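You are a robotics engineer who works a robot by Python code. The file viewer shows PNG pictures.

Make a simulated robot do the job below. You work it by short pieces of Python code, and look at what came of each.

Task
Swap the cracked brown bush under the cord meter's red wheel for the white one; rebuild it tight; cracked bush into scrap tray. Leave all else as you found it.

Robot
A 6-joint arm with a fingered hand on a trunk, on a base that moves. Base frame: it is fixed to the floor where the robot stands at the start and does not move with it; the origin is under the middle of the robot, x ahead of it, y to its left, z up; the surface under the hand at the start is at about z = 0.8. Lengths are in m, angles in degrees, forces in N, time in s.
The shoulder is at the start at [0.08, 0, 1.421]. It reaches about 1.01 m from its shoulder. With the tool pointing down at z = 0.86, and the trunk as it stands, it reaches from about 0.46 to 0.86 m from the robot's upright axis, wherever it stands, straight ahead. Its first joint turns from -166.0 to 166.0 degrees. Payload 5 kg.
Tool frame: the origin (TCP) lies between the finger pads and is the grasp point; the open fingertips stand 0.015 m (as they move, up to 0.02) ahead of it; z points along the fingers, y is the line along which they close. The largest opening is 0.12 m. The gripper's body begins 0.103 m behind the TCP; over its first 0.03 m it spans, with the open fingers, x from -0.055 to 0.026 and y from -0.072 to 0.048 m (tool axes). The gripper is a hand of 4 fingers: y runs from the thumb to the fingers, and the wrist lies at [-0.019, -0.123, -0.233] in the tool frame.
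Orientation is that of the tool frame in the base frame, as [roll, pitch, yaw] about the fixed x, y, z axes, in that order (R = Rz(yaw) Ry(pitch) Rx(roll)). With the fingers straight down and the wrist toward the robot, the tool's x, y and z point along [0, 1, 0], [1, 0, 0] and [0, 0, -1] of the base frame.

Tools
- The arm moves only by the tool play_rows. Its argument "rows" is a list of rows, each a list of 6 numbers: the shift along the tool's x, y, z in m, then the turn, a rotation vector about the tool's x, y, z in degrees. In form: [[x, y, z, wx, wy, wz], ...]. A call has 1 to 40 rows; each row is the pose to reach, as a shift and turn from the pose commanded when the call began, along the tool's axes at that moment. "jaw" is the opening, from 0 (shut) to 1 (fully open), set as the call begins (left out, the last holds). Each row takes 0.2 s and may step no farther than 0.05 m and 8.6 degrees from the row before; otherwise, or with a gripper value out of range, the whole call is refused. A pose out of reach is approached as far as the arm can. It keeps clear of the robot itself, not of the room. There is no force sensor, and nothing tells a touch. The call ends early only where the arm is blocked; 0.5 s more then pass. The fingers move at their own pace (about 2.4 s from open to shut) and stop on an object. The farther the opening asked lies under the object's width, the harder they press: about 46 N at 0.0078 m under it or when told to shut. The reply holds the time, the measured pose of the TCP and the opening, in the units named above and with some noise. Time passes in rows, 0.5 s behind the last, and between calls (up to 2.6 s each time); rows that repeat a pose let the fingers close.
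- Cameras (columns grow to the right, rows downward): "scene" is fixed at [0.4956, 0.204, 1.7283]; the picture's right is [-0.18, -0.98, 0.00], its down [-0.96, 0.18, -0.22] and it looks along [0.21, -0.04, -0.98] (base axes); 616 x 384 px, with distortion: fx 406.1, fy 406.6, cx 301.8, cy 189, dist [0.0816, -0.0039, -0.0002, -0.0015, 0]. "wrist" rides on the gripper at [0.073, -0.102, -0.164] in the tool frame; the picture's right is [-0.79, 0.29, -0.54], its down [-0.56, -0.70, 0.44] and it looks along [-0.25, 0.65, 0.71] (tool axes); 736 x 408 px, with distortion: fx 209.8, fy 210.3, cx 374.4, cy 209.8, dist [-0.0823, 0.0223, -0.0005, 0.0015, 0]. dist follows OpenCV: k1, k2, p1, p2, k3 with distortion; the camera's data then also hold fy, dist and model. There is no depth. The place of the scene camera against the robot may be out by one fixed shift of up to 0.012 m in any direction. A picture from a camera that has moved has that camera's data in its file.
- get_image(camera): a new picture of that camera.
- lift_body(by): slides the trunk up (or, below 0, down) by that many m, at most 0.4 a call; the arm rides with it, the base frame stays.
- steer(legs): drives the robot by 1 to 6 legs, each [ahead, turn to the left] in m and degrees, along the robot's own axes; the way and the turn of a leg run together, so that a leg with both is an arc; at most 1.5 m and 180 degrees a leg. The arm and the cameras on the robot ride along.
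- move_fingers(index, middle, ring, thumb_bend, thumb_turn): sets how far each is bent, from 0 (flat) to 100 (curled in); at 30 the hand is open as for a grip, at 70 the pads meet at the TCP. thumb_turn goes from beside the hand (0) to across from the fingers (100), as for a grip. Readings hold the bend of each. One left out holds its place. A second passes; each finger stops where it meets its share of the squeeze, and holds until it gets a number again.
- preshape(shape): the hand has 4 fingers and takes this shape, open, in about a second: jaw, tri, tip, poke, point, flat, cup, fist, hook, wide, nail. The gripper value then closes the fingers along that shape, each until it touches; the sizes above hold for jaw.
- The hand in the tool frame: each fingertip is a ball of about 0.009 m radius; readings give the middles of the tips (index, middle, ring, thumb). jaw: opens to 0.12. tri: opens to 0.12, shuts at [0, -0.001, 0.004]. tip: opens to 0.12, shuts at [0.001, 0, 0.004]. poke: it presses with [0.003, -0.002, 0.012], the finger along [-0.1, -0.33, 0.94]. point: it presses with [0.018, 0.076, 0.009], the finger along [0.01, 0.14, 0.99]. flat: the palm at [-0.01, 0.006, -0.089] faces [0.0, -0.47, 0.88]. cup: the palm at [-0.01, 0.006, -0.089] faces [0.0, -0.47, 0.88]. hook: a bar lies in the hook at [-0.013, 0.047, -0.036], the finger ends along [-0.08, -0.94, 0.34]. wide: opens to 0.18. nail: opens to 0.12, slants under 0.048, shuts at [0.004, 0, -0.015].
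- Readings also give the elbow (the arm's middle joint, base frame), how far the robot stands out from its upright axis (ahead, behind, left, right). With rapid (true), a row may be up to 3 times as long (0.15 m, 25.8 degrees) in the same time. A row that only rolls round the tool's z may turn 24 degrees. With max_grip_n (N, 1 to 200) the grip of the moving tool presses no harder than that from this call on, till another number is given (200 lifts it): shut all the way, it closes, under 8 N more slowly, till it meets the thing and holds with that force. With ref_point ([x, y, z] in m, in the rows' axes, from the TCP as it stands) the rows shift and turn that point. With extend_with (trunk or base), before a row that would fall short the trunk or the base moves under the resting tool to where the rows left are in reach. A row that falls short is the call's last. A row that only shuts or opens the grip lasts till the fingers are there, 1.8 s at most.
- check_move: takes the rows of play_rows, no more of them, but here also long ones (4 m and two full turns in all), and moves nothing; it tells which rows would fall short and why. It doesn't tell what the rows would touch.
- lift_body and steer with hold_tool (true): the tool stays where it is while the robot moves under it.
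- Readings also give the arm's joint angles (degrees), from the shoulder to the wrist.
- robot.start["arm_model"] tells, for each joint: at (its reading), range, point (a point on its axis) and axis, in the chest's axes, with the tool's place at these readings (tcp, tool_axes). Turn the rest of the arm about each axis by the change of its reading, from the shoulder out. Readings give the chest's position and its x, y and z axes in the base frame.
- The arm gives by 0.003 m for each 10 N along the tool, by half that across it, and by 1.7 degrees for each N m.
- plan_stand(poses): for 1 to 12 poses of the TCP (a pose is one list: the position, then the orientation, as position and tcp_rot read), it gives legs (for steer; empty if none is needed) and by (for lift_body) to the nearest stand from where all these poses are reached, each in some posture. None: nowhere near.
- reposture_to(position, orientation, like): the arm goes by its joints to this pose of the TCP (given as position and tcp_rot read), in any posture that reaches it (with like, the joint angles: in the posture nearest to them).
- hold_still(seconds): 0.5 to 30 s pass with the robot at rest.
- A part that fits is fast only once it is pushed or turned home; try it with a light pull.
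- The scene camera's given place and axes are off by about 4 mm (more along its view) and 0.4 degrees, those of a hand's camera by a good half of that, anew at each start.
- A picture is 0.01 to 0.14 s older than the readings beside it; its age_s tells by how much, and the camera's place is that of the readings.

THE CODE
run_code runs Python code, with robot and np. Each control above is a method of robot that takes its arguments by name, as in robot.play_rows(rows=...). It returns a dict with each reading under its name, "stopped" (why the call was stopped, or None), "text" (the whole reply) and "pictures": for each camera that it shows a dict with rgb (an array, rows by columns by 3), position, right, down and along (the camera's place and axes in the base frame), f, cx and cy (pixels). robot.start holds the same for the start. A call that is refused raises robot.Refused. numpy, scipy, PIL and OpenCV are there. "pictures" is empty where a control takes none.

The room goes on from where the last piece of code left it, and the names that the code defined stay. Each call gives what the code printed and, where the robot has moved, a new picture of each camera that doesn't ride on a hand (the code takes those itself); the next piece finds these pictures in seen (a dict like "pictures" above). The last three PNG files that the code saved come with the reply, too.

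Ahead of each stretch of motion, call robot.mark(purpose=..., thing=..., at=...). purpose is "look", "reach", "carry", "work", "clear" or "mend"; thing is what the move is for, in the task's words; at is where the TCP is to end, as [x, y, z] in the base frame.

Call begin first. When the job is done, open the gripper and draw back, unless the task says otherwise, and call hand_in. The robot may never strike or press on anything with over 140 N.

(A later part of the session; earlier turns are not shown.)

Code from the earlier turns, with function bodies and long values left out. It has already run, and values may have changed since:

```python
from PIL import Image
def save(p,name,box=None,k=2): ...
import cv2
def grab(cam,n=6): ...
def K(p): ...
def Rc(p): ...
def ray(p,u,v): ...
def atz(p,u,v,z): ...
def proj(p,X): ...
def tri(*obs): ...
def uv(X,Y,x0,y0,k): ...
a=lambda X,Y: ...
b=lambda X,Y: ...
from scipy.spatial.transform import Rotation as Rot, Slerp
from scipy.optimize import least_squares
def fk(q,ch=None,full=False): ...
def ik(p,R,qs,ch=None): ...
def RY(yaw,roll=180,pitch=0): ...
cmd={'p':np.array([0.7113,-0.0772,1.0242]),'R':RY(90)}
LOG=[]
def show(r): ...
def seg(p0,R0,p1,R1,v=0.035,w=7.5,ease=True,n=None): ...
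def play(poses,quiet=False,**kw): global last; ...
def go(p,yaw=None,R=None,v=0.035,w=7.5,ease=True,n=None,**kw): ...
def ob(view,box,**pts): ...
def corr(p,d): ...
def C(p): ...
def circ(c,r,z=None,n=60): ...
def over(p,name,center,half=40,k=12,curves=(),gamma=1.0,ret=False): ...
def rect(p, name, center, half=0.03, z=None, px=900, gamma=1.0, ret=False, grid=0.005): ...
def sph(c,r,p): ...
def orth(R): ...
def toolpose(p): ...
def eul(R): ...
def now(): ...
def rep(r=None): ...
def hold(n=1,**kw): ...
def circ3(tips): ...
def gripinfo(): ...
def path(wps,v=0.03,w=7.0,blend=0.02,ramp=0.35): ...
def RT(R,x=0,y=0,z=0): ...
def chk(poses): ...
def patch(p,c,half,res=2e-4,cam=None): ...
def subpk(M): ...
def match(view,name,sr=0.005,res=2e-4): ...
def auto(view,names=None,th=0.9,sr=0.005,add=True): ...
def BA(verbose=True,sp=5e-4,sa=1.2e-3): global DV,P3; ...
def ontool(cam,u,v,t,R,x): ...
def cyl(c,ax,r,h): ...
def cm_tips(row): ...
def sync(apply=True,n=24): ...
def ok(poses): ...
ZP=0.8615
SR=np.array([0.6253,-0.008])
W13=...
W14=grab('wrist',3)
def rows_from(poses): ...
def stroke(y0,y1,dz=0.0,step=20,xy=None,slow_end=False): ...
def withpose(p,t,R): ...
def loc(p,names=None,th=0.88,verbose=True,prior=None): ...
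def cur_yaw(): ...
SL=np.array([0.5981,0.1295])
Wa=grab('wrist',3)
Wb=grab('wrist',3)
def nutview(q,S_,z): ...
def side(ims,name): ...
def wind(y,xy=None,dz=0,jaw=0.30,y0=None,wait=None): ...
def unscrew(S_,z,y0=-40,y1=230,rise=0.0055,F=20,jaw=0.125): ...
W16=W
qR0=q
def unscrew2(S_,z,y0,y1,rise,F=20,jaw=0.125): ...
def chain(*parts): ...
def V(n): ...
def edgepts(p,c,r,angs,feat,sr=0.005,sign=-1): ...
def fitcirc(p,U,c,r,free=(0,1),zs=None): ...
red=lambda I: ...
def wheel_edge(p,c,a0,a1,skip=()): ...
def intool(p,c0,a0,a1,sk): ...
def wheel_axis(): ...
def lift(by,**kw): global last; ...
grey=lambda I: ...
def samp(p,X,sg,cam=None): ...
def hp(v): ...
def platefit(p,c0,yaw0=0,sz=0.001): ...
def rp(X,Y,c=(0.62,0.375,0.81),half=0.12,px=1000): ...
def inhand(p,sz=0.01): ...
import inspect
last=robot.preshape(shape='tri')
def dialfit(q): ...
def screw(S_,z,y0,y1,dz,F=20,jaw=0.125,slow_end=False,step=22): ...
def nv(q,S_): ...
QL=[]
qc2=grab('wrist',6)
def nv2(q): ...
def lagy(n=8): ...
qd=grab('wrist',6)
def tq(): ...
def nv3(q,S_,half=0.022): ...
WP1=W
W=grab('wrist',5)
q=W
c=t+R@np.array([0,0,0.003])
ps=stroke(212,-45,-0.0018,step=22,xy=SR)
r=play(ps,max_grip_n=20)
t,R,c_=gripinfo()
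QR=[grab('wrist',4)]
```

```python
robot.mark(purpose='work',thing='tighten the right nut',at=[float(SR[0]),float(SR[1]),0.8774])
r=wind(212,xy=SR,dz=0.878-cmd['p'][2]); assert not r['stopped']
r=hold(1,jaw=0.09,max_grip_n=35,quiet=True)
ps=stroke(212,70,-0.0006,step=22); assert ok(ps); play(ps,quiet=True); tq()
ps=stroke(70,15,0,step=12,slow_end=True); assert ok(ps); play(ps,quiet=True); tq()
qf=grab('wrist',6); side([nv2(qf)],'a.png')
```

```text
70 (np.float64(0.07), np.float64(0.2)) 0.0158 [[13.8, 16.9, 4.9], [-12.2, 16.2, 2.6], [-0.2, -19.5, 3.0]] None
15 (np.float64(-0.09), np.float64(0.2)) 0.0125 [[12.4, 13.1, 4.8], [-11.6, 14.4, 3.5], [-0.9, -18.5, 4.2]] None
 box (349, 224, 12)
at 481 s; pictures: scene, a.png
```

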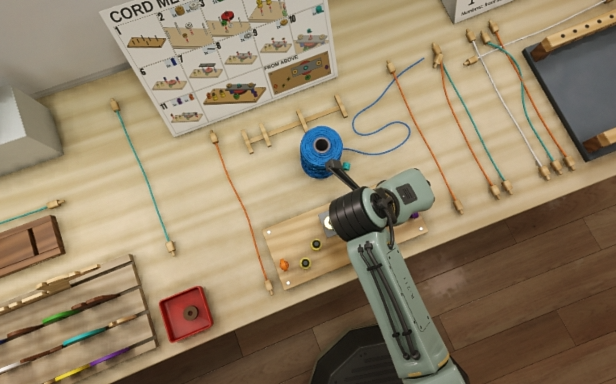

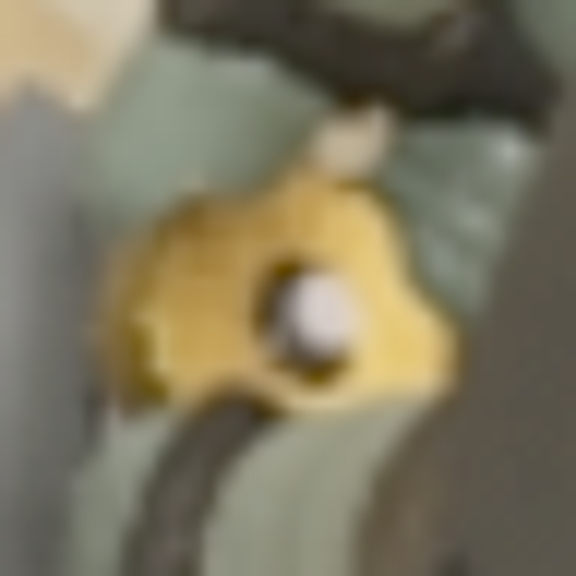

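```python
ps=stroke(15,-45,0.0004,step=12,slow_end=True); assert ok(ps); play(ps,quiet=True); tq()
r=hold(1,jaw=0.30,quiet=True); tq()
qg=grab('wrist',12); print(toolpose(qg)[0],toolpose(qR0)[0],toolpose(W16)[0])
side([nv2(qR0),nv2(qg),nv2(W16)],'a.png')
side([over(x,'',(385,275),90,5,[],gamma=0.8,ret=True) for x in (qR0,qg)],'b.png')
```

```text
-45 (np.float64(-0.16), np.float64(-0.1)) 0.0096 [[12.6, 13.8, 5.2], [-10.9, 15.0, 5.1], [-0.9, -18.5, 4.2]] None
-45 (np.float64(-0.16), np.float64(0.0)) 0.0355 [[10.9, 26.8, 4.7], [-10.9, 27.1, 4.3], [-0.2, -27.7, 3.6]] None
[ 0.6254 -0.0084  0.8768] [ 0.6253 -0.0075  0.878 ] [ 0.6259 -0.0092  0.877 ]
 box (349, 224, 12)
 box (349, 224, 12)
 box (349, 224, 12)
 box (295, 185, 5)
 box (295, 185, 5)
at 496 s; pictures: scene, a.png, b.png
```

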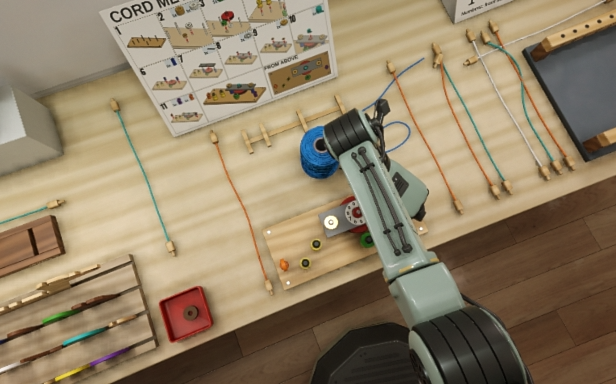

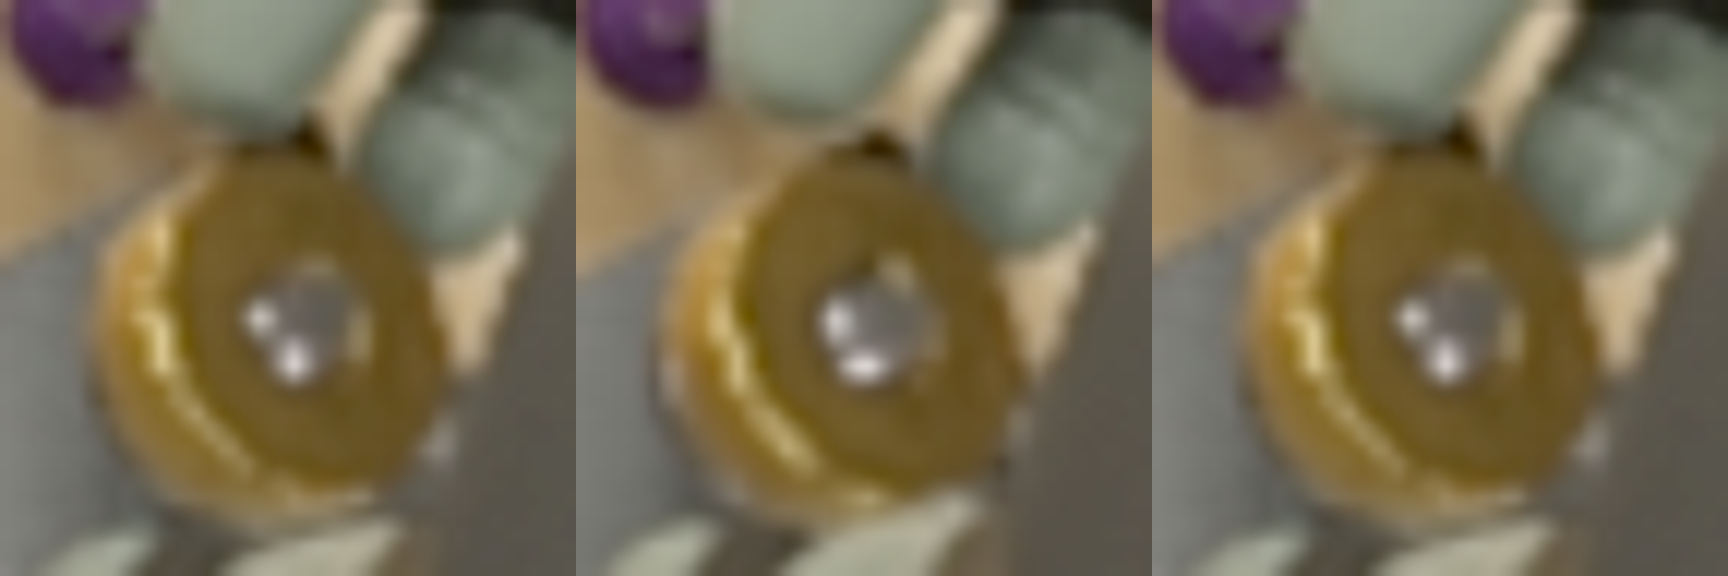

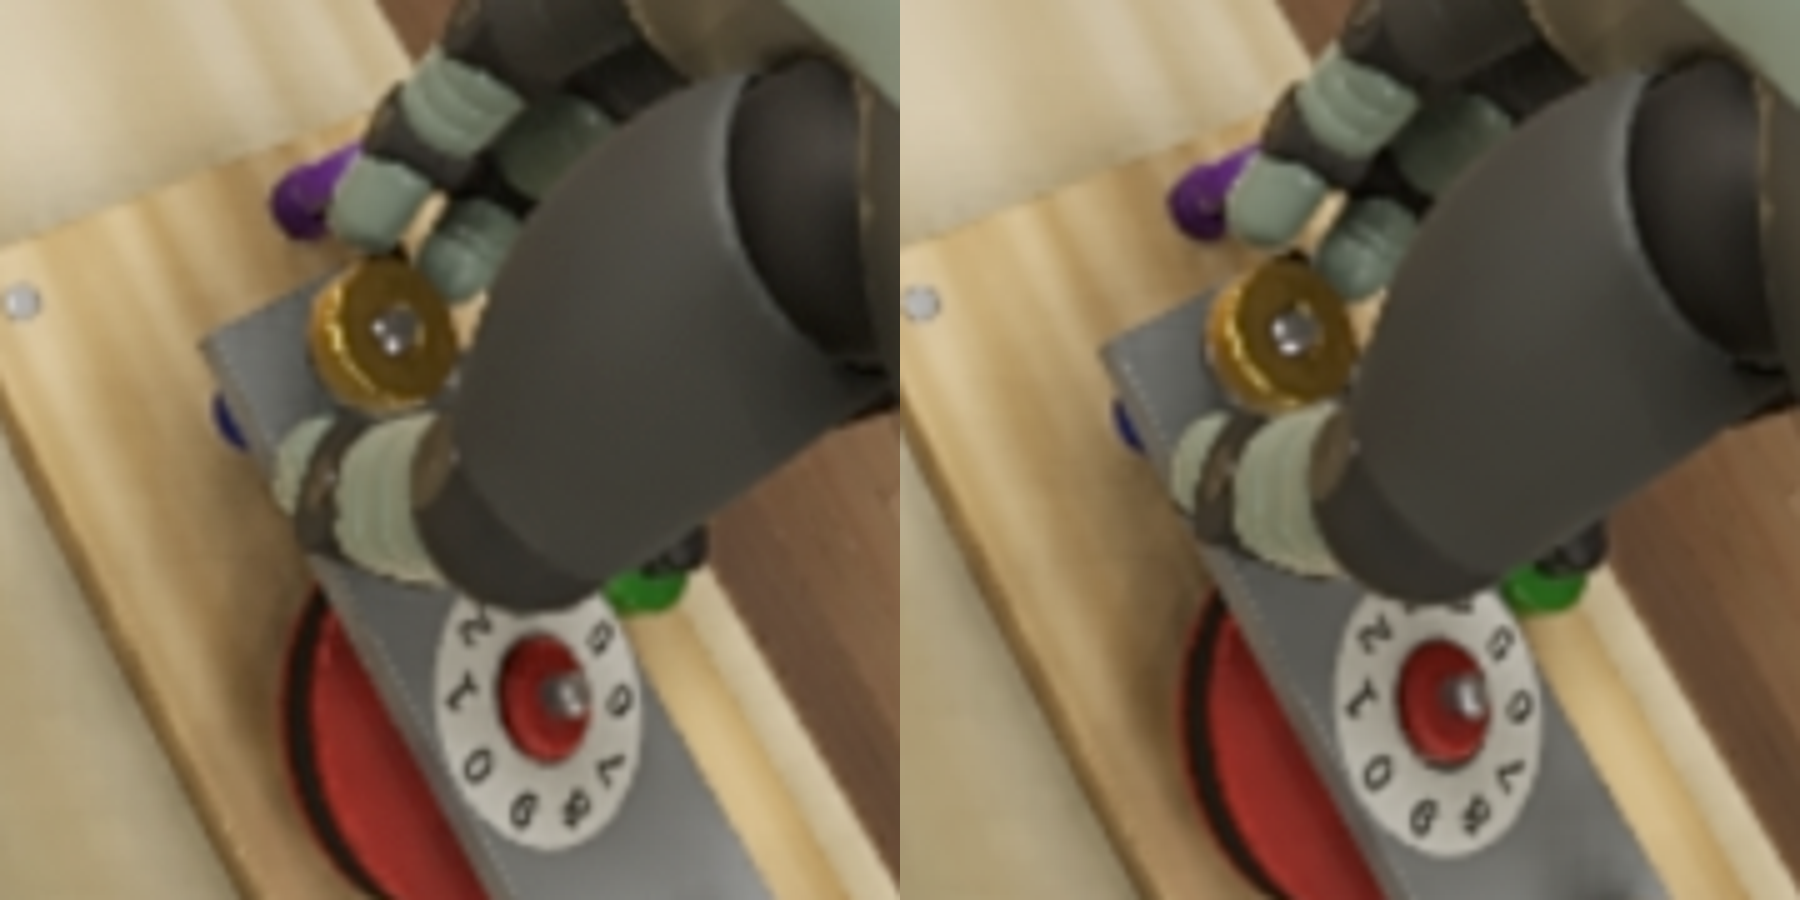

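```python
from scipy.ndimage import map_coordinates, gaussian_filter
def shiftfit(A,B,mask,sig=0.7):
    a=gaussian_filter(A['rgb'].astype(float),(sig,sig,0)); b=gaussian_filter(B['rgb'].astype(float),(sig,sig,0))
    vv,uu=np.nonzero(mask); va=a[vv,uu]
    def f(x): return (np.stack([map_coordinates(b[...,c],[vv+x[1],uu+x[0]],order=3) for c in range(3)],1)*x[2:5]-va).ravel()
    s=least_squares(f,[0,0,1,1,1],loss='soft_l1',f_scale=4); return np.round(s.x[:2],2),round(float(np.std(s.fun)),1)
VV,UU=np.mgrid[:408,:736]
def disc(u,v,r,r0=0): d=np.hypot(UU-u,VV-v); return (d<=r)&(d>=r0)
def box2(u,v): return (295+u/5,185+v/5)
for nm,m in dict(screw=disc(*box2(22,302),7),purple=disc(*box2(295,215),7),platecorner=disc(*box2(210,345),8),dial=disc(*box2(500,790),14),stud=disc(*box2(398,328),4.5),rim=disc(*box2(385,335),17,9)&(UU<369)&(VV<264)&(VV>240),fartop=disc(*box2(450,320),5)).items():
    print(nm,shiftfit(qR0,qg,m))
c=np.r_[SR,0.878]; print('px per mm up',proj(C(qg),c+[0,0,0.001])-proj(C(qg),c))
```

```text
screw (array([-0.1 ,  0.28]), 2.9)
purple (array([-0.28,  0.13]), 3.4)
platecorner (array([0.  , 1.45]), 2.6)
dial (array([-0.05,  1.38]), 4.0)
stud (array([-0.42,  0.36]), 7.2)
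rim (array([-0.56,  0.47]), 7.3)
fartop (array([-0.39, -0.34]), 2.5)
px per mm up [[ 0.5607 -0.3177]]
at 496 s; pictures: none, as the robot has not moved
```

```python
def planepts(ref,mask,z):
    vv,uu=np.nonzero(mask); cam=C(ref); X=np.array([atz(cam,u,v,z) for u,v in zip(uu,vv)]); return X,uu,vv
def poly(pts):
    m=np.zeros((408,736),np.uint8); cv2.fillPoly(m,[np.array(pts,np.int32)],1); return m>0
g0=gaussian_filter(qR0['rgb'].astype(float),(0.8,0.8,0)); gm=np.hypot(*np.gradient(g0.sum(2)))
mT=poly([(5,100),(250,100),(330,150),(340,195),(270,230),(300,330),(240,350),(230,400),(5,400)])&(gm>12)
mB=poly([(282,238),(345,212),(345,235),(330,250),(335,290),(320,320)])&(gm>8)
XT,uT,vT=planepts(qR0,mT,0.802); XB,uB,vB=planepts(qR0,mB,0.8135)
sel=np.random.default_rng(0).choice(len(XT),2500,replace=False); XT,uT,vT=XT[sel],uT[sel],vT[sel]
XA=np.r_[XT,XB]; VA=np.r_[g0[vT,uT],g0[vB,uB]]; print(len(XT),len(XB))
def align(B,XA=XA,VA=VA):
    b=gaussian_filter(B['rgb'].astype(float),(0.8,0.8,0)); t,R=toolpose(B)
    def mk(x): return withpose(B,t+x[:3],Rot.from_rotvec(x[3:6]).as_matrix()@R)
    def f(x):
        U=proj(C(mk(x)),XA); v=np.stack([map_coordinates(b[...,c],[U[:,1],U[:,0]],order=1) for c in range(3)],1)
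        return (v*x[6:9]-VA).ravel()
    s=least_squares(f,[0,0,0,0,0,0,1,1,1],x_scale=[1e-3]*6+[.01]*3,loss='soft_l1',f_scale=3,diff_step=None)
    return mk(s.x),float(np.std(s.fun))
chroma=lambda a:(a[...,0]-a[...,2])/(a.sum(2)+30)
def nuth(q,S_,angs,r=0.0143,z0=0.870):
    U=edgepts(q,np.r_[S_,z0],r,angs,chroma,sr=0.005,sign=-1)
    return fitcirc(q,U,np.r_[S_,z0],r,free=(2,))
AL={}
for nm,x in [('orig',qR0),('orig16',W16)]+[('s%d'%(i+1),x) for i,x in enumerate(QR)]+[('now',qg)]:
    a,e=align(x); AL[nm]=a; print(nm,np.round(toolpose(a)[0],4),round(e,1),nuth(a,SR,np.arange(-15,21,2.5)))
side([rect(AL[k],'',np.r_[SR,0.870],0.022,px=440,ret=True,grid=0.002,gamma=0.7) for k in ('orig','s4','s5','now')],'a.png')
```

```text
2500 1967
orig [ 0.6253 -0.0075  0.878 ] 0.0 (array([ 0.6253, -0.008 ,  0.8689,  0.0143]), 0.4402822982764982)
orig16 [ 0.6253 -0.0075  0.878 ] 0.0 (array([ 0.6253, -0.008 ,  0.8689,  0.0143]), 0.4402823006924601)
s1 [ 0.6254 -0.0084  0.8855] 5.1 (array([ 0.6253, -0.008 ,  0.8721,  0.0143]), 1.2576596501917323)
s2 [ 0.6236 -0.0057  0.8814] 4.4 (array([ 0.6253, -0.008 ,  0.8719,  0.0143]), 0.9971372806903851)
s3 [ 0.6248 -0.0068  0.8805] 4.2 (array([ 0.6253, -0.008 ,  0.8728,  0.0143]), 1.3880413182914928)
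s4 [ 0.625  -0.006   0.8789] 4.5 (array([ 0.6253, -0.008 ,  0.8727,  0.0143]), 1.3286522282242703)
s5 [ 0.6238 -0.0062  0.8779] 4.7 (array([ 0.6253, -0.008 ,  0.8689,  0.0143]), 0.3221678275202629)
now [ 0.625  -0.0077  0.878 ] 3.3 (array([ 0.6253, -0.008 ,  0.8718,  0.0143]), 0.8549453487484543)
at 496 s; pictures: a.png
```

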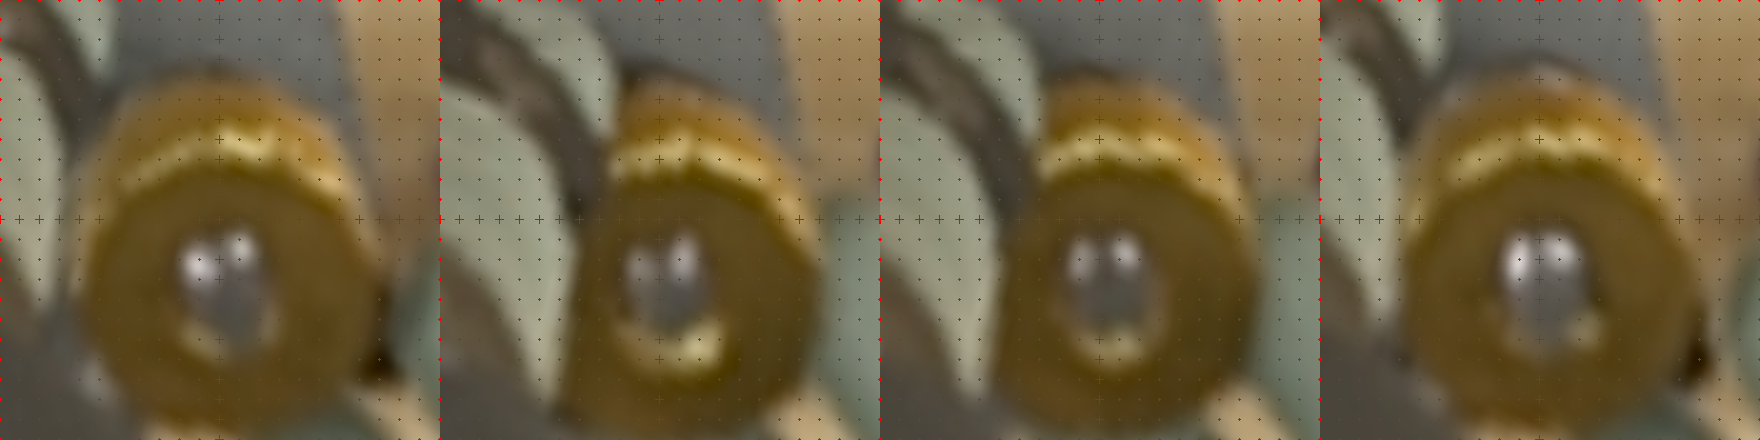

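```python
def ridge(q,S_,angs,z0=0.877,r=0.0135):
    cam=C(q); F=q['rgb'].astype(np.float32); F=(F[...,1]/255)**2.2; rs=np.arange(r-0.0035,r+0.0035,5e-5); P=[]
    for a_ in np.radians(angs):
        U=proj(cam,np.c_[S_[0]+rs*np.cos(a_),S_[1]+rs*np.sin(a_),np.full(len(rs),z0)])
        P.append(map_coordinates(F,[U[:,1],U[:,0]],order=3))
    m=np.mean(P,0); w=np.clip(m-(0.5*m.max()+0.25*(m[0]+m[-1])),0,None); return (w*rs).sum()/w.sum()
for k in AL: print(k,[round(ridge(AL[k],SR,np.arange(a,b,1.),z0=zz)*1e3,2) for a,b,zz in ((-25,25,0.877),(-25,0,0.877),(0,25,0.877))])
```

```text
orig [np.float64(12.54), np.float64(12.47), np.float64(12.68)]
orig16 [np.float64(12.54), np.float64(12.47), np.float64(12.68)]
s1 [np.float64(10.3), np.float64(10.33), np.float64(10.24)]
s2 [np.float64(10.63), np.float64(10.85), np.float64(10.42)]
s3 [np.float64(11.07), np.float64(11.11), np.float64(11.01)]
s4 [np.float64(11.79), np.float64(12.03), np.float64(11.49)]
s5 [np.float64(12.43), np.float64(12.62), np.float64(12.29)]
now [np.float64(12.88), np.float64(12.92), np.float64(12.84)]
at 496 s; pictures: none, as the robot has not moved
```

```python
side([Image.fromarray(x['rgb']) for x in (W14,QL[3])],'a.png')
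def mkref(ref,mask,zf=0.802,n=3500):
    g0=gaussian_filter(ref['rgb'].astype(float),(0.8,0.8,0)); gm=np.hypot(*np.gradient(g0.sum(2)))
    vv,uu=np.nonzero(mask&(gm>12)); s=np.random.default_rng(0).choice(len(vv),min(n,len(vv)),replace=False); vv,uu=vv[s],uu[s]
    cam=C(ref); X=np.array([atz(cam,u,v,zf) for u,v in zip(uu,vv)]); return X,g0[vv,uu]
```

```text
at 496 s; pictures: a.png
```

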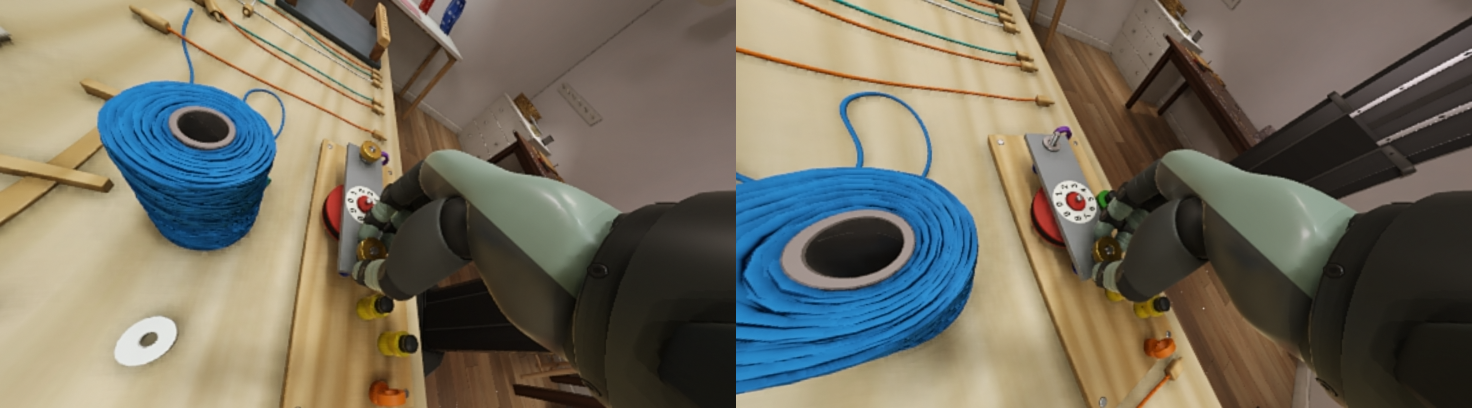

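```python
def refset(ref,regs,n=1200):
    g0=gaussian_filter(ref['rgb'].astype(float),(0.8,0.8,0)); gm=np.hypot(*np.gradient(g0.sum(2))); XX=[];VV_=[]
    for m,z in regs:
        vv,uu=np.nonzero(m&(gm>10)); s=np.random.default_rng(0).choice(len(vv),min(n,len(vv)),replace=False); vv,uu=vv[s],uu[s]
        cam=C(ref); XX.append(np.array([atz(cam,u,v,z) for u,v in zip(uu,vv)])); VV_.append(g0[vv,uu])
    return np.concatenate(XX),np.concatenate(VV_)
o=736
X4,V4=refset(QL[3],[(poly([(740-o,5),(1000-o,5),(1050-o,110),(940-o,150),(740-o,150)]),0.802),(poly([(985-o,130),(1015-o,130),(1025-o,200),(1125-o,400),(1100-o,400)]),0.8135),(disc(1075-o,200,17),ZP),(poly([(775-o,260),(800-o,215),(900-o,205),(920-o,250),(860-o,295),(790-o,290)]),0.918)])
AL2={}
for nm,x in [('s%d'%(i+2),x) for i,x in enumerate(QL)]+[('1498',qd)]:
    a,e=align(x,X4,V4); AL2[nm]=a; print(nm,np.round(toolpose(a)[0],4),round(e,1),[round(float(ridge(a,SL,np.arange(a0,b0,1.)))*1e3,2) for a0,b0 in ((-30,15),(-30,-8),(-8,15))])
X1,V1=refset(W14,[(poly([(130,5),(270,5),(375,100),(375,140),(290,135),(270,85),(180,75)]),0.802),(poly([(318,138),(338,138),(320,250),(305,405),(278,405)]),0.8135),(poly([(165,105),(240,105),(240,150),(165,150)]),0.918),(poly([(0,70),(95,70),(110,200),(0,225)]),0.808)])
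for nm,x in [('orig open',W13),('orig',W14),('after 225 open',Wa),('after 225',Wb),('1468',qc2)]:
    a,e=align(x,X1,V1); AL2[nm]=a; print(nm,np.round(toolpose(a)[0],4),round(e,1),[round(float(ridge(a,SL,np.arange(a0,b0,1.)))*1e3,2) for a0,b0 in ((0,50),(0,25),(25,50))])
ims=[rect(AL2[k],'',np.r_[SL,0.877],0.02,px=360,ret=True,grid=0.002,gamma=0.7) for k in AL2]
o_=Image.new('RGB',(1800,720))
for i,im in enumerate(ims): o_.paste(im,((i%5)*360,(i//5)*360))
o_.save('a.png')
```

```text
s2 [0.5984 0.131  0.8822] 6.7 [11.72, 12.25, 11.13]
s3 [0.5992 0.1308 0.8808] 6.5 [11.98, 12.49, 11.61]
s4 [0.5996 0.1308 0.8796] 6.4 [12.33, 12.28, 12.37]
s5 [0.5984 0.1307 0.8779] 0.0 [13.52, 13.62, 13.43]
1498 [0.5993 0.1296 0.8774] 7.1 [13.65, 13.61, 13.73]
orig open [0.5983 0.1288 0.8776] 4.4 [13.64, 13.75, 13.51]
orig [0.5983 0.1296 0.8771] 0.0 [13.5, 13.53, 13.51]
after 225 open [0.5976 0.1297 0.8774] 5.9 [13.17, 13.45, 12.99]
after 225 [0.5974 0.1299 0.8771] 7.8 [13.2, 13.5, 12.97]
1468 [0.5964 0.1303 0.8763] 13.4 [13.27, 13.13, 13.36]
at 496 s; pictures: a.png
```

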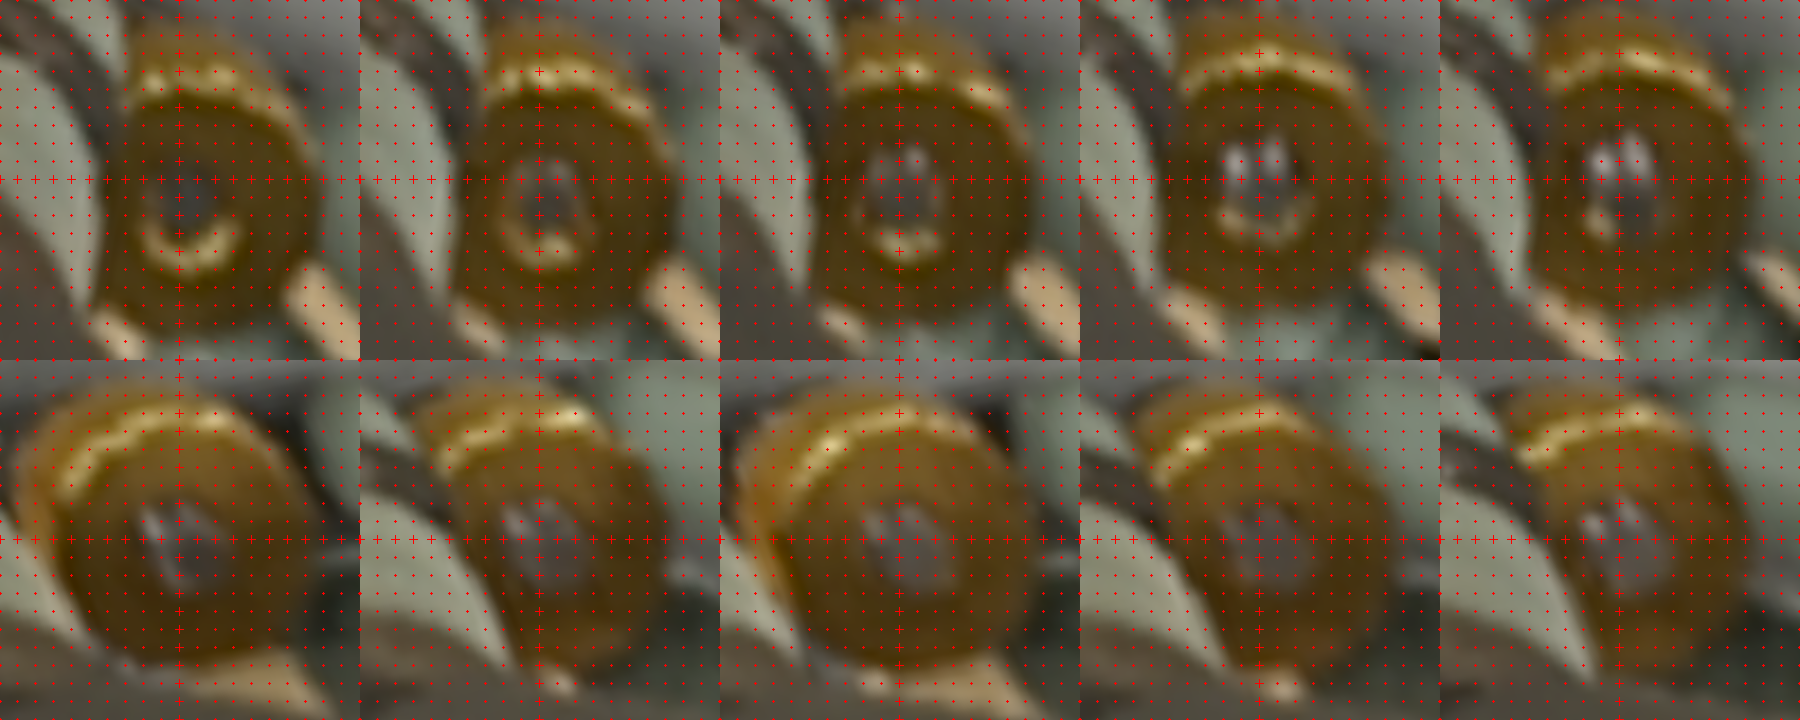

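```python
r=wind(150,xy=SR,dz=0.8772-cmd['p'][2]); assert not r['stopped']
r=hold(1,jaw=0.11,max_grip_n=28,quiet=True); 
def tq(): 
    t,R=now(); print(round(cur_yaw()),'lag',round(((eul(R)[2]-cur_yaw()+180)%360)-180,2),round(((last['tcp_rot'][2]-cur_yaw()+180)%360)-180,2),'w',last['gripper_width'],np.round(np.array(last['fingertips'])[[0,1,3]]*1e3,1).tolist(),'err tool',np.round(R.T@((t+np.array(last['position']))/2-cmd['p'])*1e3,1),last['stopped'],last['clock'])
tq()
for a,b in ((150,110),(110,70)):
    ps=stroke(a,b,0,step=14); assert ok(ps); play(ps,quiet=True); tq()
qf=grab('wrist',6); side([nv2(qf)],'a.png')
```

```text
150 lag 0.0 -0.1 w 0.0172 [[10.6, 14.1, 3.5], [-12.9, 13.9, 1.8], [0.7, -15.5, 2.1]] err tool [-1.  -2.  -1.5] None 505.0
110 lag 0.31 0.4 w 0.0128 [[10.8, 13.9, 3.9], [-10.9, 15.2, 4.5], [-2.2, -17.4, 3.9]] err tool [-0.8  0.2 -1.7] None 506.7
70 lag 0.1 0.1 w 0.0143 [[12.0, 15.4, 4.3], [-11.1, 16.3, 5.0], [-0.9, -19.5, 4.1]] err tool [ 0.   0.3 -1.9] None 509.6
 box (349, 224, 12)
at 514 s; pictures: scene, a.png
```

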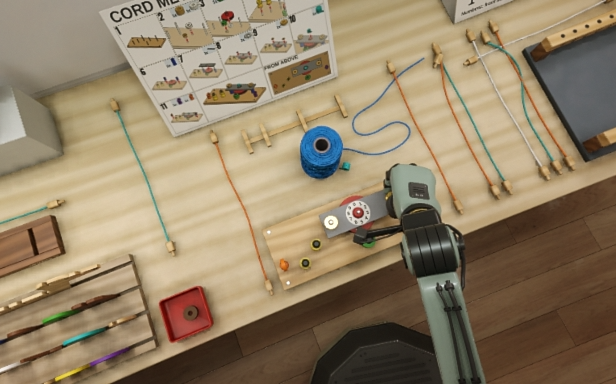

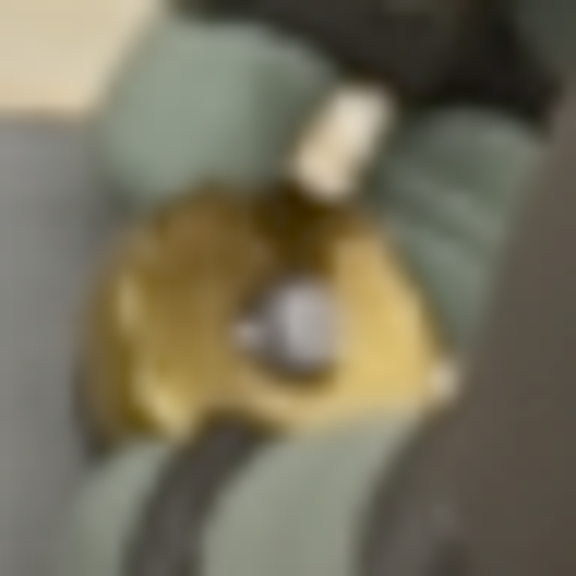

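```python
q=loc(qf); t,R=toolpose(q); tp=np.array(last['fingertips'])
cv=[]
for i in (0,1,3):
    s_=sph(t+R@tp[i],0.009,q) if 'p' in inspect.signature(sph).parameters and list(inspect.signature(sph).parameters)[0]!='p' else None
    c=t+R@tp[i]; d=c-C(q)['position']; d/=np.linalg.norm(d); e1=np.cross(d,[0,0,1]); e1/=np.linalg.norm(e1); e2=np.cross(d,e1); a=np.linspace(0,2*np.pi,40)
    cv.append(c+0.009*(np.outer(np.cos(a),e1)+np.outer(np.sin(a),e2)))
side([over(q,'',(373,248),36,12,cv+[circ(SR,.0143,0.876),circ(SR,.0143,0.868),circ(SR,.003,0.8795)],gamma=0.6,ret=True),over(q,'',(373,248),36,12,[],gamma=0.6,ret=True)],'a.png')
```

```text
loc ['sBR', 'spool', 'gcap'] tcp [ 0.6259 -0.0079  0.8796] -cmd mm [0.6 0.1 2.4] rms px 0.25
 box (337, 212, 12)
 box (337, 212, 12)
at 514 s; pictures: a.png
```

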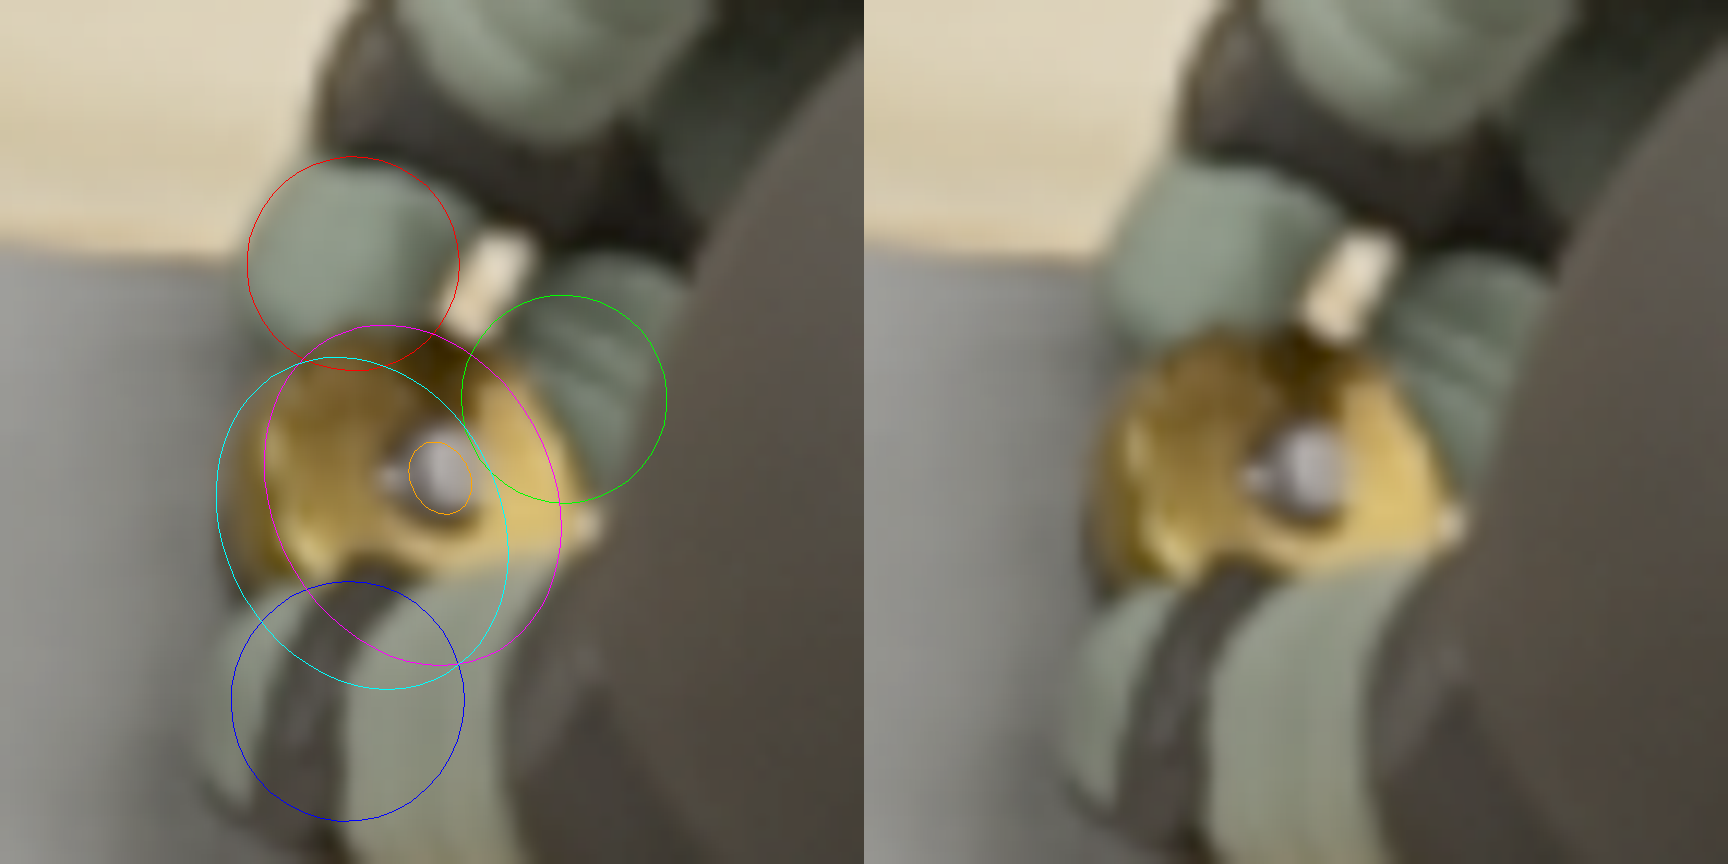

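```python
for p_,R_,r_ in LOG:
    if r_['shape']=='tri' and (112<r_['clock']<178 or r_['clock']>468): 
        c_,rr=circ3(r_['fingertips']); print(r_['clock'],np.round(p_[2],4),np.round(eul(R_),1)[2],r_['tcp_rot'][2],r_['position'],r_['gripper_width'],r_['bend'],(np.array(r_['fingertips'])[[0,1,3]]*1e3).round(1).tolist(),round(rr*1e3-9,1))
```

```text
112.3 0.8153 120.0 120.0 [0.5929, 0.4178, 0.8155] 0.0385 [58.0, 58.0, 96.0, 57.0, 100.0] [[10.7, 26.8, 3.8], [-11.6, 26.8, 5.6], [-1.0, -29.2, 3.3]] 20.1
117.4 0.8772 -45.0 -45.0 [0.6258, -0.0081, 0.8776] 0.0385 [58.0, 58.0, 95.0, 57.0, 100.0] [[10.7, 26.8, 3.8], [-11.4, 27.3, 4.7], [-1.0, -29.2, 3.3]] 20.2
118.3 0.8772 -45.0 -44.9 [0.6261, -0.0076, 0.8784] 0.0234 [65.0, 64.0, 100.0, 62.0, 100.0] [[10.8, 17.7, 4.2], [-11.6, 19.8, 3.4], [0.3, -18.8, 1.9]] 11.6
122.6 0.8786 -150.0 -150.3 [0.6254, -0.0105, 0.8799] 0.0222 [65.0, 65.0, 100.0, 62.0, 100.0] [[11.9, 17.8, 4.1], [-10.6, 19.7, 3.0], [0.3, -18.8, 1.9]] 11.5
127.8 0.8775 -45.0 -45.2 [0.6239, -0.011, 0.8786] 0.0355 [58.0, 57.0, 95.0, 59.0, 100.0] [[10.5, 26.7, 5.7], [-11.6, 29.3, 5.7], [1.1, -27.8, 3.6]] 20.3
128.5 0.8775 -45.0 -45.3 [0.625, -0.0087, 0.8787] 0.0297 [63.0, 56.0, 95.0, 61.0, 100.0] [[10.8, 19.3, 5.3], [-11.4, 29.4, 5.4], [0.4, -24.4, 4.5]] 19.1
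132.8 0.8789 -148.0 -148.2 [0.6238, -0.0098, 0.8797] 0.0176 [64.0, 63.0, 95.0, 64.0, 100.0] [[11.3, 17.7, 5.1], [-11.6, 19.4, 5.5], [1.2, -20.5, 4.4]] 12.3
137.6 0.8791 -45.0 -45.2 [0.6238, -0.0085, 0.879] 0.0367 [58.0, 57.0, 95.0, 58.0, 100.0] [[11.1, 26.8, 5.2], [-11.6, 28.2, 5.3], [0.0, -27.9, 4.5]] 19.9
138.9 0.8791 -45.0 -45.1 [0.6255, -0.0066, 0.8795] 0.0235 [63.0, 64.0, 98.0, 63.0, 100.0] [[10.5, 19.7, 5.5], [-11.3, 20.9, 2.2], [0.8, -20.8, 3.0]] 13.1
143.1 0.8805 -148.0 -148.2 [0.6246, -0.0111, 0.8812] 0.0204 [64.0, 64.0, 100.0, 64.0, 100.0] [[11.2, 18.1, 4.6], [-11.7, 20.1, 2.5], [0.8, -19.9, 3.8]] 12.3
148.5 0.8805 -45.0 -45.2 [0.6247, -0.0092, 0.8804] 0.0352 [58.0, 58.0, 95.0, 59.0, 100.0] [[9.9, 27.5, 4.9], [-11.2, 26.8, 4.8], [-0.7, -28.5, 3.8]] 19.8
149.8 0.8805 -45.0 -44.9 [0.6254, -0.0084, 0.8796] 0.0226 [64.0, 65.0, 99.0, 62.0, 100.0] [[10.9, 18.7, 4.3], [-11.4, 17.2, 4.9], [0.0, -21.5, 3.4]] 12.3
153.9 0.8819 -148.0 -148.2 [0.6257, -0.0098, 0.881] 0.0209 [64.0, 66.0, 100.0, 63.0, 100.0] [[10.9, 18.7, 4.3], [-11.9, 17.0, 3.9], [0.5, -20.3, 3.4]] 11.8
159.2 0.8819 -45.0 -45.3 [0.6246, -0.0095, 0.8817] 0.0371 [58.0, 58.0, 95.0, 57.0, 100.0] [[11.1, 26.5, 5.2], [-11.0, 26.7, 5.2], [-0.4, -28.0, 3.8]] 19.4
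160.5 0.8819 -45.0 -45.0 [0.6257, -0.0096, 0.8818] 0.0222 [64.0, 64.0, 98.0, 62.0, 100.0] [[10.4, 17.3, 4.8], [-11.7, 18.6, 3.9], [1.0, -20.1, 2.3]] 11.7
164.8 0.8833 -148.0 -148.0 [0.6253, -0.0106, 0.8843] 0.0208 [64.0, 64.0, 100.0, 62.0, 100.0] [[10.0, 17.9, 5.2], [-10.7, 18.4, 5.0], [0.2, -20.4, 3.1]] 11.7
170.0 0.8834 -45.0 -45.1 [0.6246, -0.0089, 0.8848] 0.0373 [58.0, 58.0, 95.0, 57.0, 100.0] [[11.1, 27.3, 5.0], [-11.1, 27.5, 5.5], [0.8, -28.2, 3.0]] 19.9
171.3 0.8834 -45.0 -45.0 [0.6247, -0.0088, 0.8843] 0.0219 [65.0, 64.0, 99.0, 62.0, 100.0] [[11.8, 17.9, 4.0], [-12.0, 17.8, 4.4], [1.3, -20.9, 2.5]] 12.2
175.4 0.8888 -148.0 -147.9 [0.6245, -0.0089, 0.8882] 0.0193 [65.0, 63.0, 100.0, 62.0, 100.0] [[11.9, 16.1, 3.4], [-12.0, 19.4, 4.9], [-1.4, -21.1, 3.3]] 12.4
469.2 0.8775 -45.0 -45.0 [0.6243, -0.0075, 0.8788] 0.0209 [63.0, 66.0, 100.0, 62.0, 100.0] [[11.1, 19.0, 5.4], [-11.6, 16.4, 3.1], [0.3, -20.8, 3.4]] 12.0
474.4 0.878 -148.0 -148.2 [0.6262, -0.0084, 0.8788] 0.0328 [60.0, 58.0, 95.0, 59.0, 100.0] [[14.1, 24.0, 3.8], [-10.6, 27.3, 4.2], [0.2, -28.0, 4.4]] 19.4
475.7 0.878 -148.0 -148.3 [0.6263, -0.0089, 0.8792] 0.0165 [64.0, 64.0, 98.0, 63.0, 100.0] [[11.6, 17.1, 4.8], [-10.6, 18.3, 4.0], [-0.1, -21.3, 3.4]] 12.1
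478.4 0.8774 70.0 70.2 [0.6235, -0.0089, 0.8781] 0.0158 [65.0, 66.0, 100.0, 63.0, 100.0] [[13.8, 16.9, 4.9], [-12.2, 16.2, 2.6], [-0.2, -19.5, 3.0]] 11.4
480.5 0.8774 15.0 15.2 [0.625, -0.0089, 0.8796] 0.0125 [67.0, 66.0, 100.0, 65.0, 100.0] [[12.4, 13.1, 4.8], [-11.6, 14.4, 3.5], [-0.9, -18.5, 4.2]] 9.4
483.4 0.8778 -45.0 -45.1 [0.6254, -0.0091, 0.8798] 0.0096 [66.0, 66.0, 99.0, 66.0, 100.0] [[12.6, 13.8, 5.2], [-10.9, 15.0, 5.1], [-0.9, -18.5, 4.2]] 9.6
487.5 0.8778 -45.0 -45.0 [0.6263, -0.0091, 0.879] 0.0355 [58.0, 58.0, 95.0, 58.0, 100.0] [[10.9, 26.8, 4.7], [-10.9, 27.1, 4.3], [-0.2, -27.7, 3.6]] 19.4
503.3 0.8772 150.0 150.2 [0.6253, -0.0086, 0.8784] 0.0357 [58.0, 58.0, 95.0, 58.0, 100.0] [[10.9, 26.8, 4.7], [-10.9, 27.1, 4.3], [-0.2, -27.7, 3.6]] 19.4
505.0 0.8772 150.0 149.9 [0.6245, -0.0102, 0.8792] 0.0172 [68.0, 68.0, 99.0, 64.0, 100.0] [[10.6, 14.1, 3.5], [-12.9, 13.9, 1.8], [0.7, -15.5, 2.1]] 8.1
506.7 0.8772 110.0 110.4 [0.6256, -0.0092, 0.88] 0.0128 [66.0, 67.0, 100.0, 65.0, 100.0] [[10.8, 13.9, 3.9], [-10.9, 15.2, 4.5], [-2.2, -17.4, 3.9]] 8.9
509.6 0.8772 70.0 70.1 [0.6246, -0.0091, 0.8797] 0.0143 [66.0, 66.0, 96.0, 65.0, 100.0] [[12.0, 15.4, 4.3], [-11.1, 16.3, 5.0], [-0.9, -19.5, 4.1]] 10.6
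at 514 s; pictures: none, as the robot has not moved
```

```python
r=wind(120,xy=SR,dz=0.8748-cmd['p'][2]); assert not r['stopped']; tq()
r=hold(1,jaw=0.10,max_grip_n=30,quiet=True); tq()
for a,b in ((120,100),(100,75)):
    ps=stroke(a,b,0,step=10); assert ok(ps); play(ps,quiet=True); tq()
qf=grab('wrist',3); side([nv2(qf)],'a.png')
```

```text
120 lag -0.11 -0.1 w 0.0351 [[11.1, 30.2, 5.1], [-11.4, 26.6, 2.7], [0.5, -30.3, 4.2]] err tool [-1.6  1.8 -2.6] None 516.5
120 lag -0.02 -0.2 w 0.0364 [[11.2, 27.8, 4.7], [-11.2, 24.2, 3.5], [0.0, -24.9, 2.6]] err tool [-1.3 -0.9 -2. ] None 517.7
100 lag 0.35 0.3 w 0.014 [[12.4, 14.8, 3.7], [-12.0, 13.9, 3.4], [-2.2, -16.1, 2.9]] err tool [-1.7 -1.9 -3.8] None 519.5
75 lag 0.27 0.1 w 0.0129 [[12.0, 17.2, 5.3], [-12.0, 8.7, 2.6], [-5.9, -14.2, 1.3]] err tool [-4.1 -0.7 -3.6] None 522.1
 box (349, 224, 12)
at 525 s; pictures: scene, a.png
```

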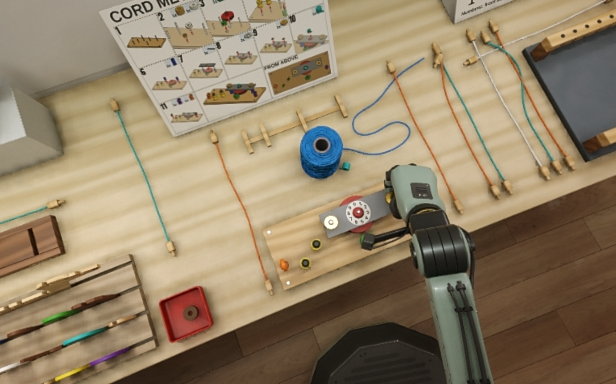

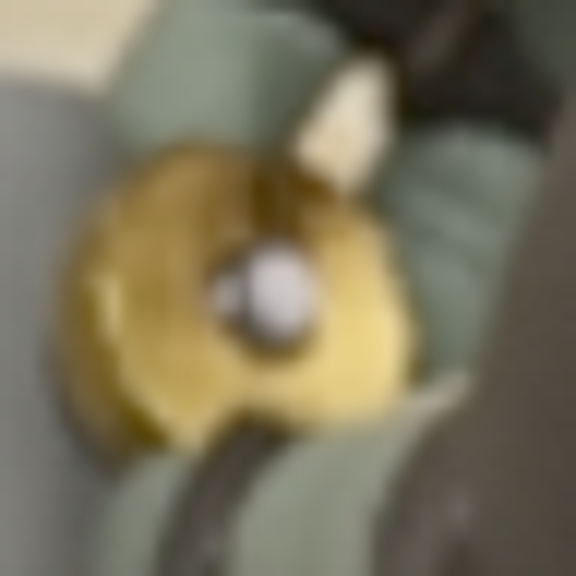

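```python
Wn=grab('wrist',6); qn=loc(Wn)
PC=np.array([0.728,0.063,0.808])
PV={'m45':AL['now'],'y212':WP1,'y75':qn,'scene':grab('scene',8)}
ims=[over(PV[k],'',PC,hh,kk,[],gamma=0.7,ret=True) for k,hh,kk in (('m45',24,12),('y212',18,16),('y75',18,16))]
side(ims,'a.png')
side([rect(PV['m45'],'',PC,0.04,px=800,ret=True),rect(PV['scene'],'',PC,0.04,px=800,ret=True)],'b.png')
Image.fromarray(Wn['rgb']).resize((1472,816),Image.BICUBIC).save('W.png')
```

```text
loc ['sBR', 'spool', 'gcap'] tcp [ 0.624  -0.0107  0.8791] -cmd mm [-1.3 -2.7  4.3] rms px 0.15
 box (242, 355, 12)
 box (386, 291, 16)
 box (287, 161, 16)
at 525 s; pictures: a.png, b.png, W.png
```

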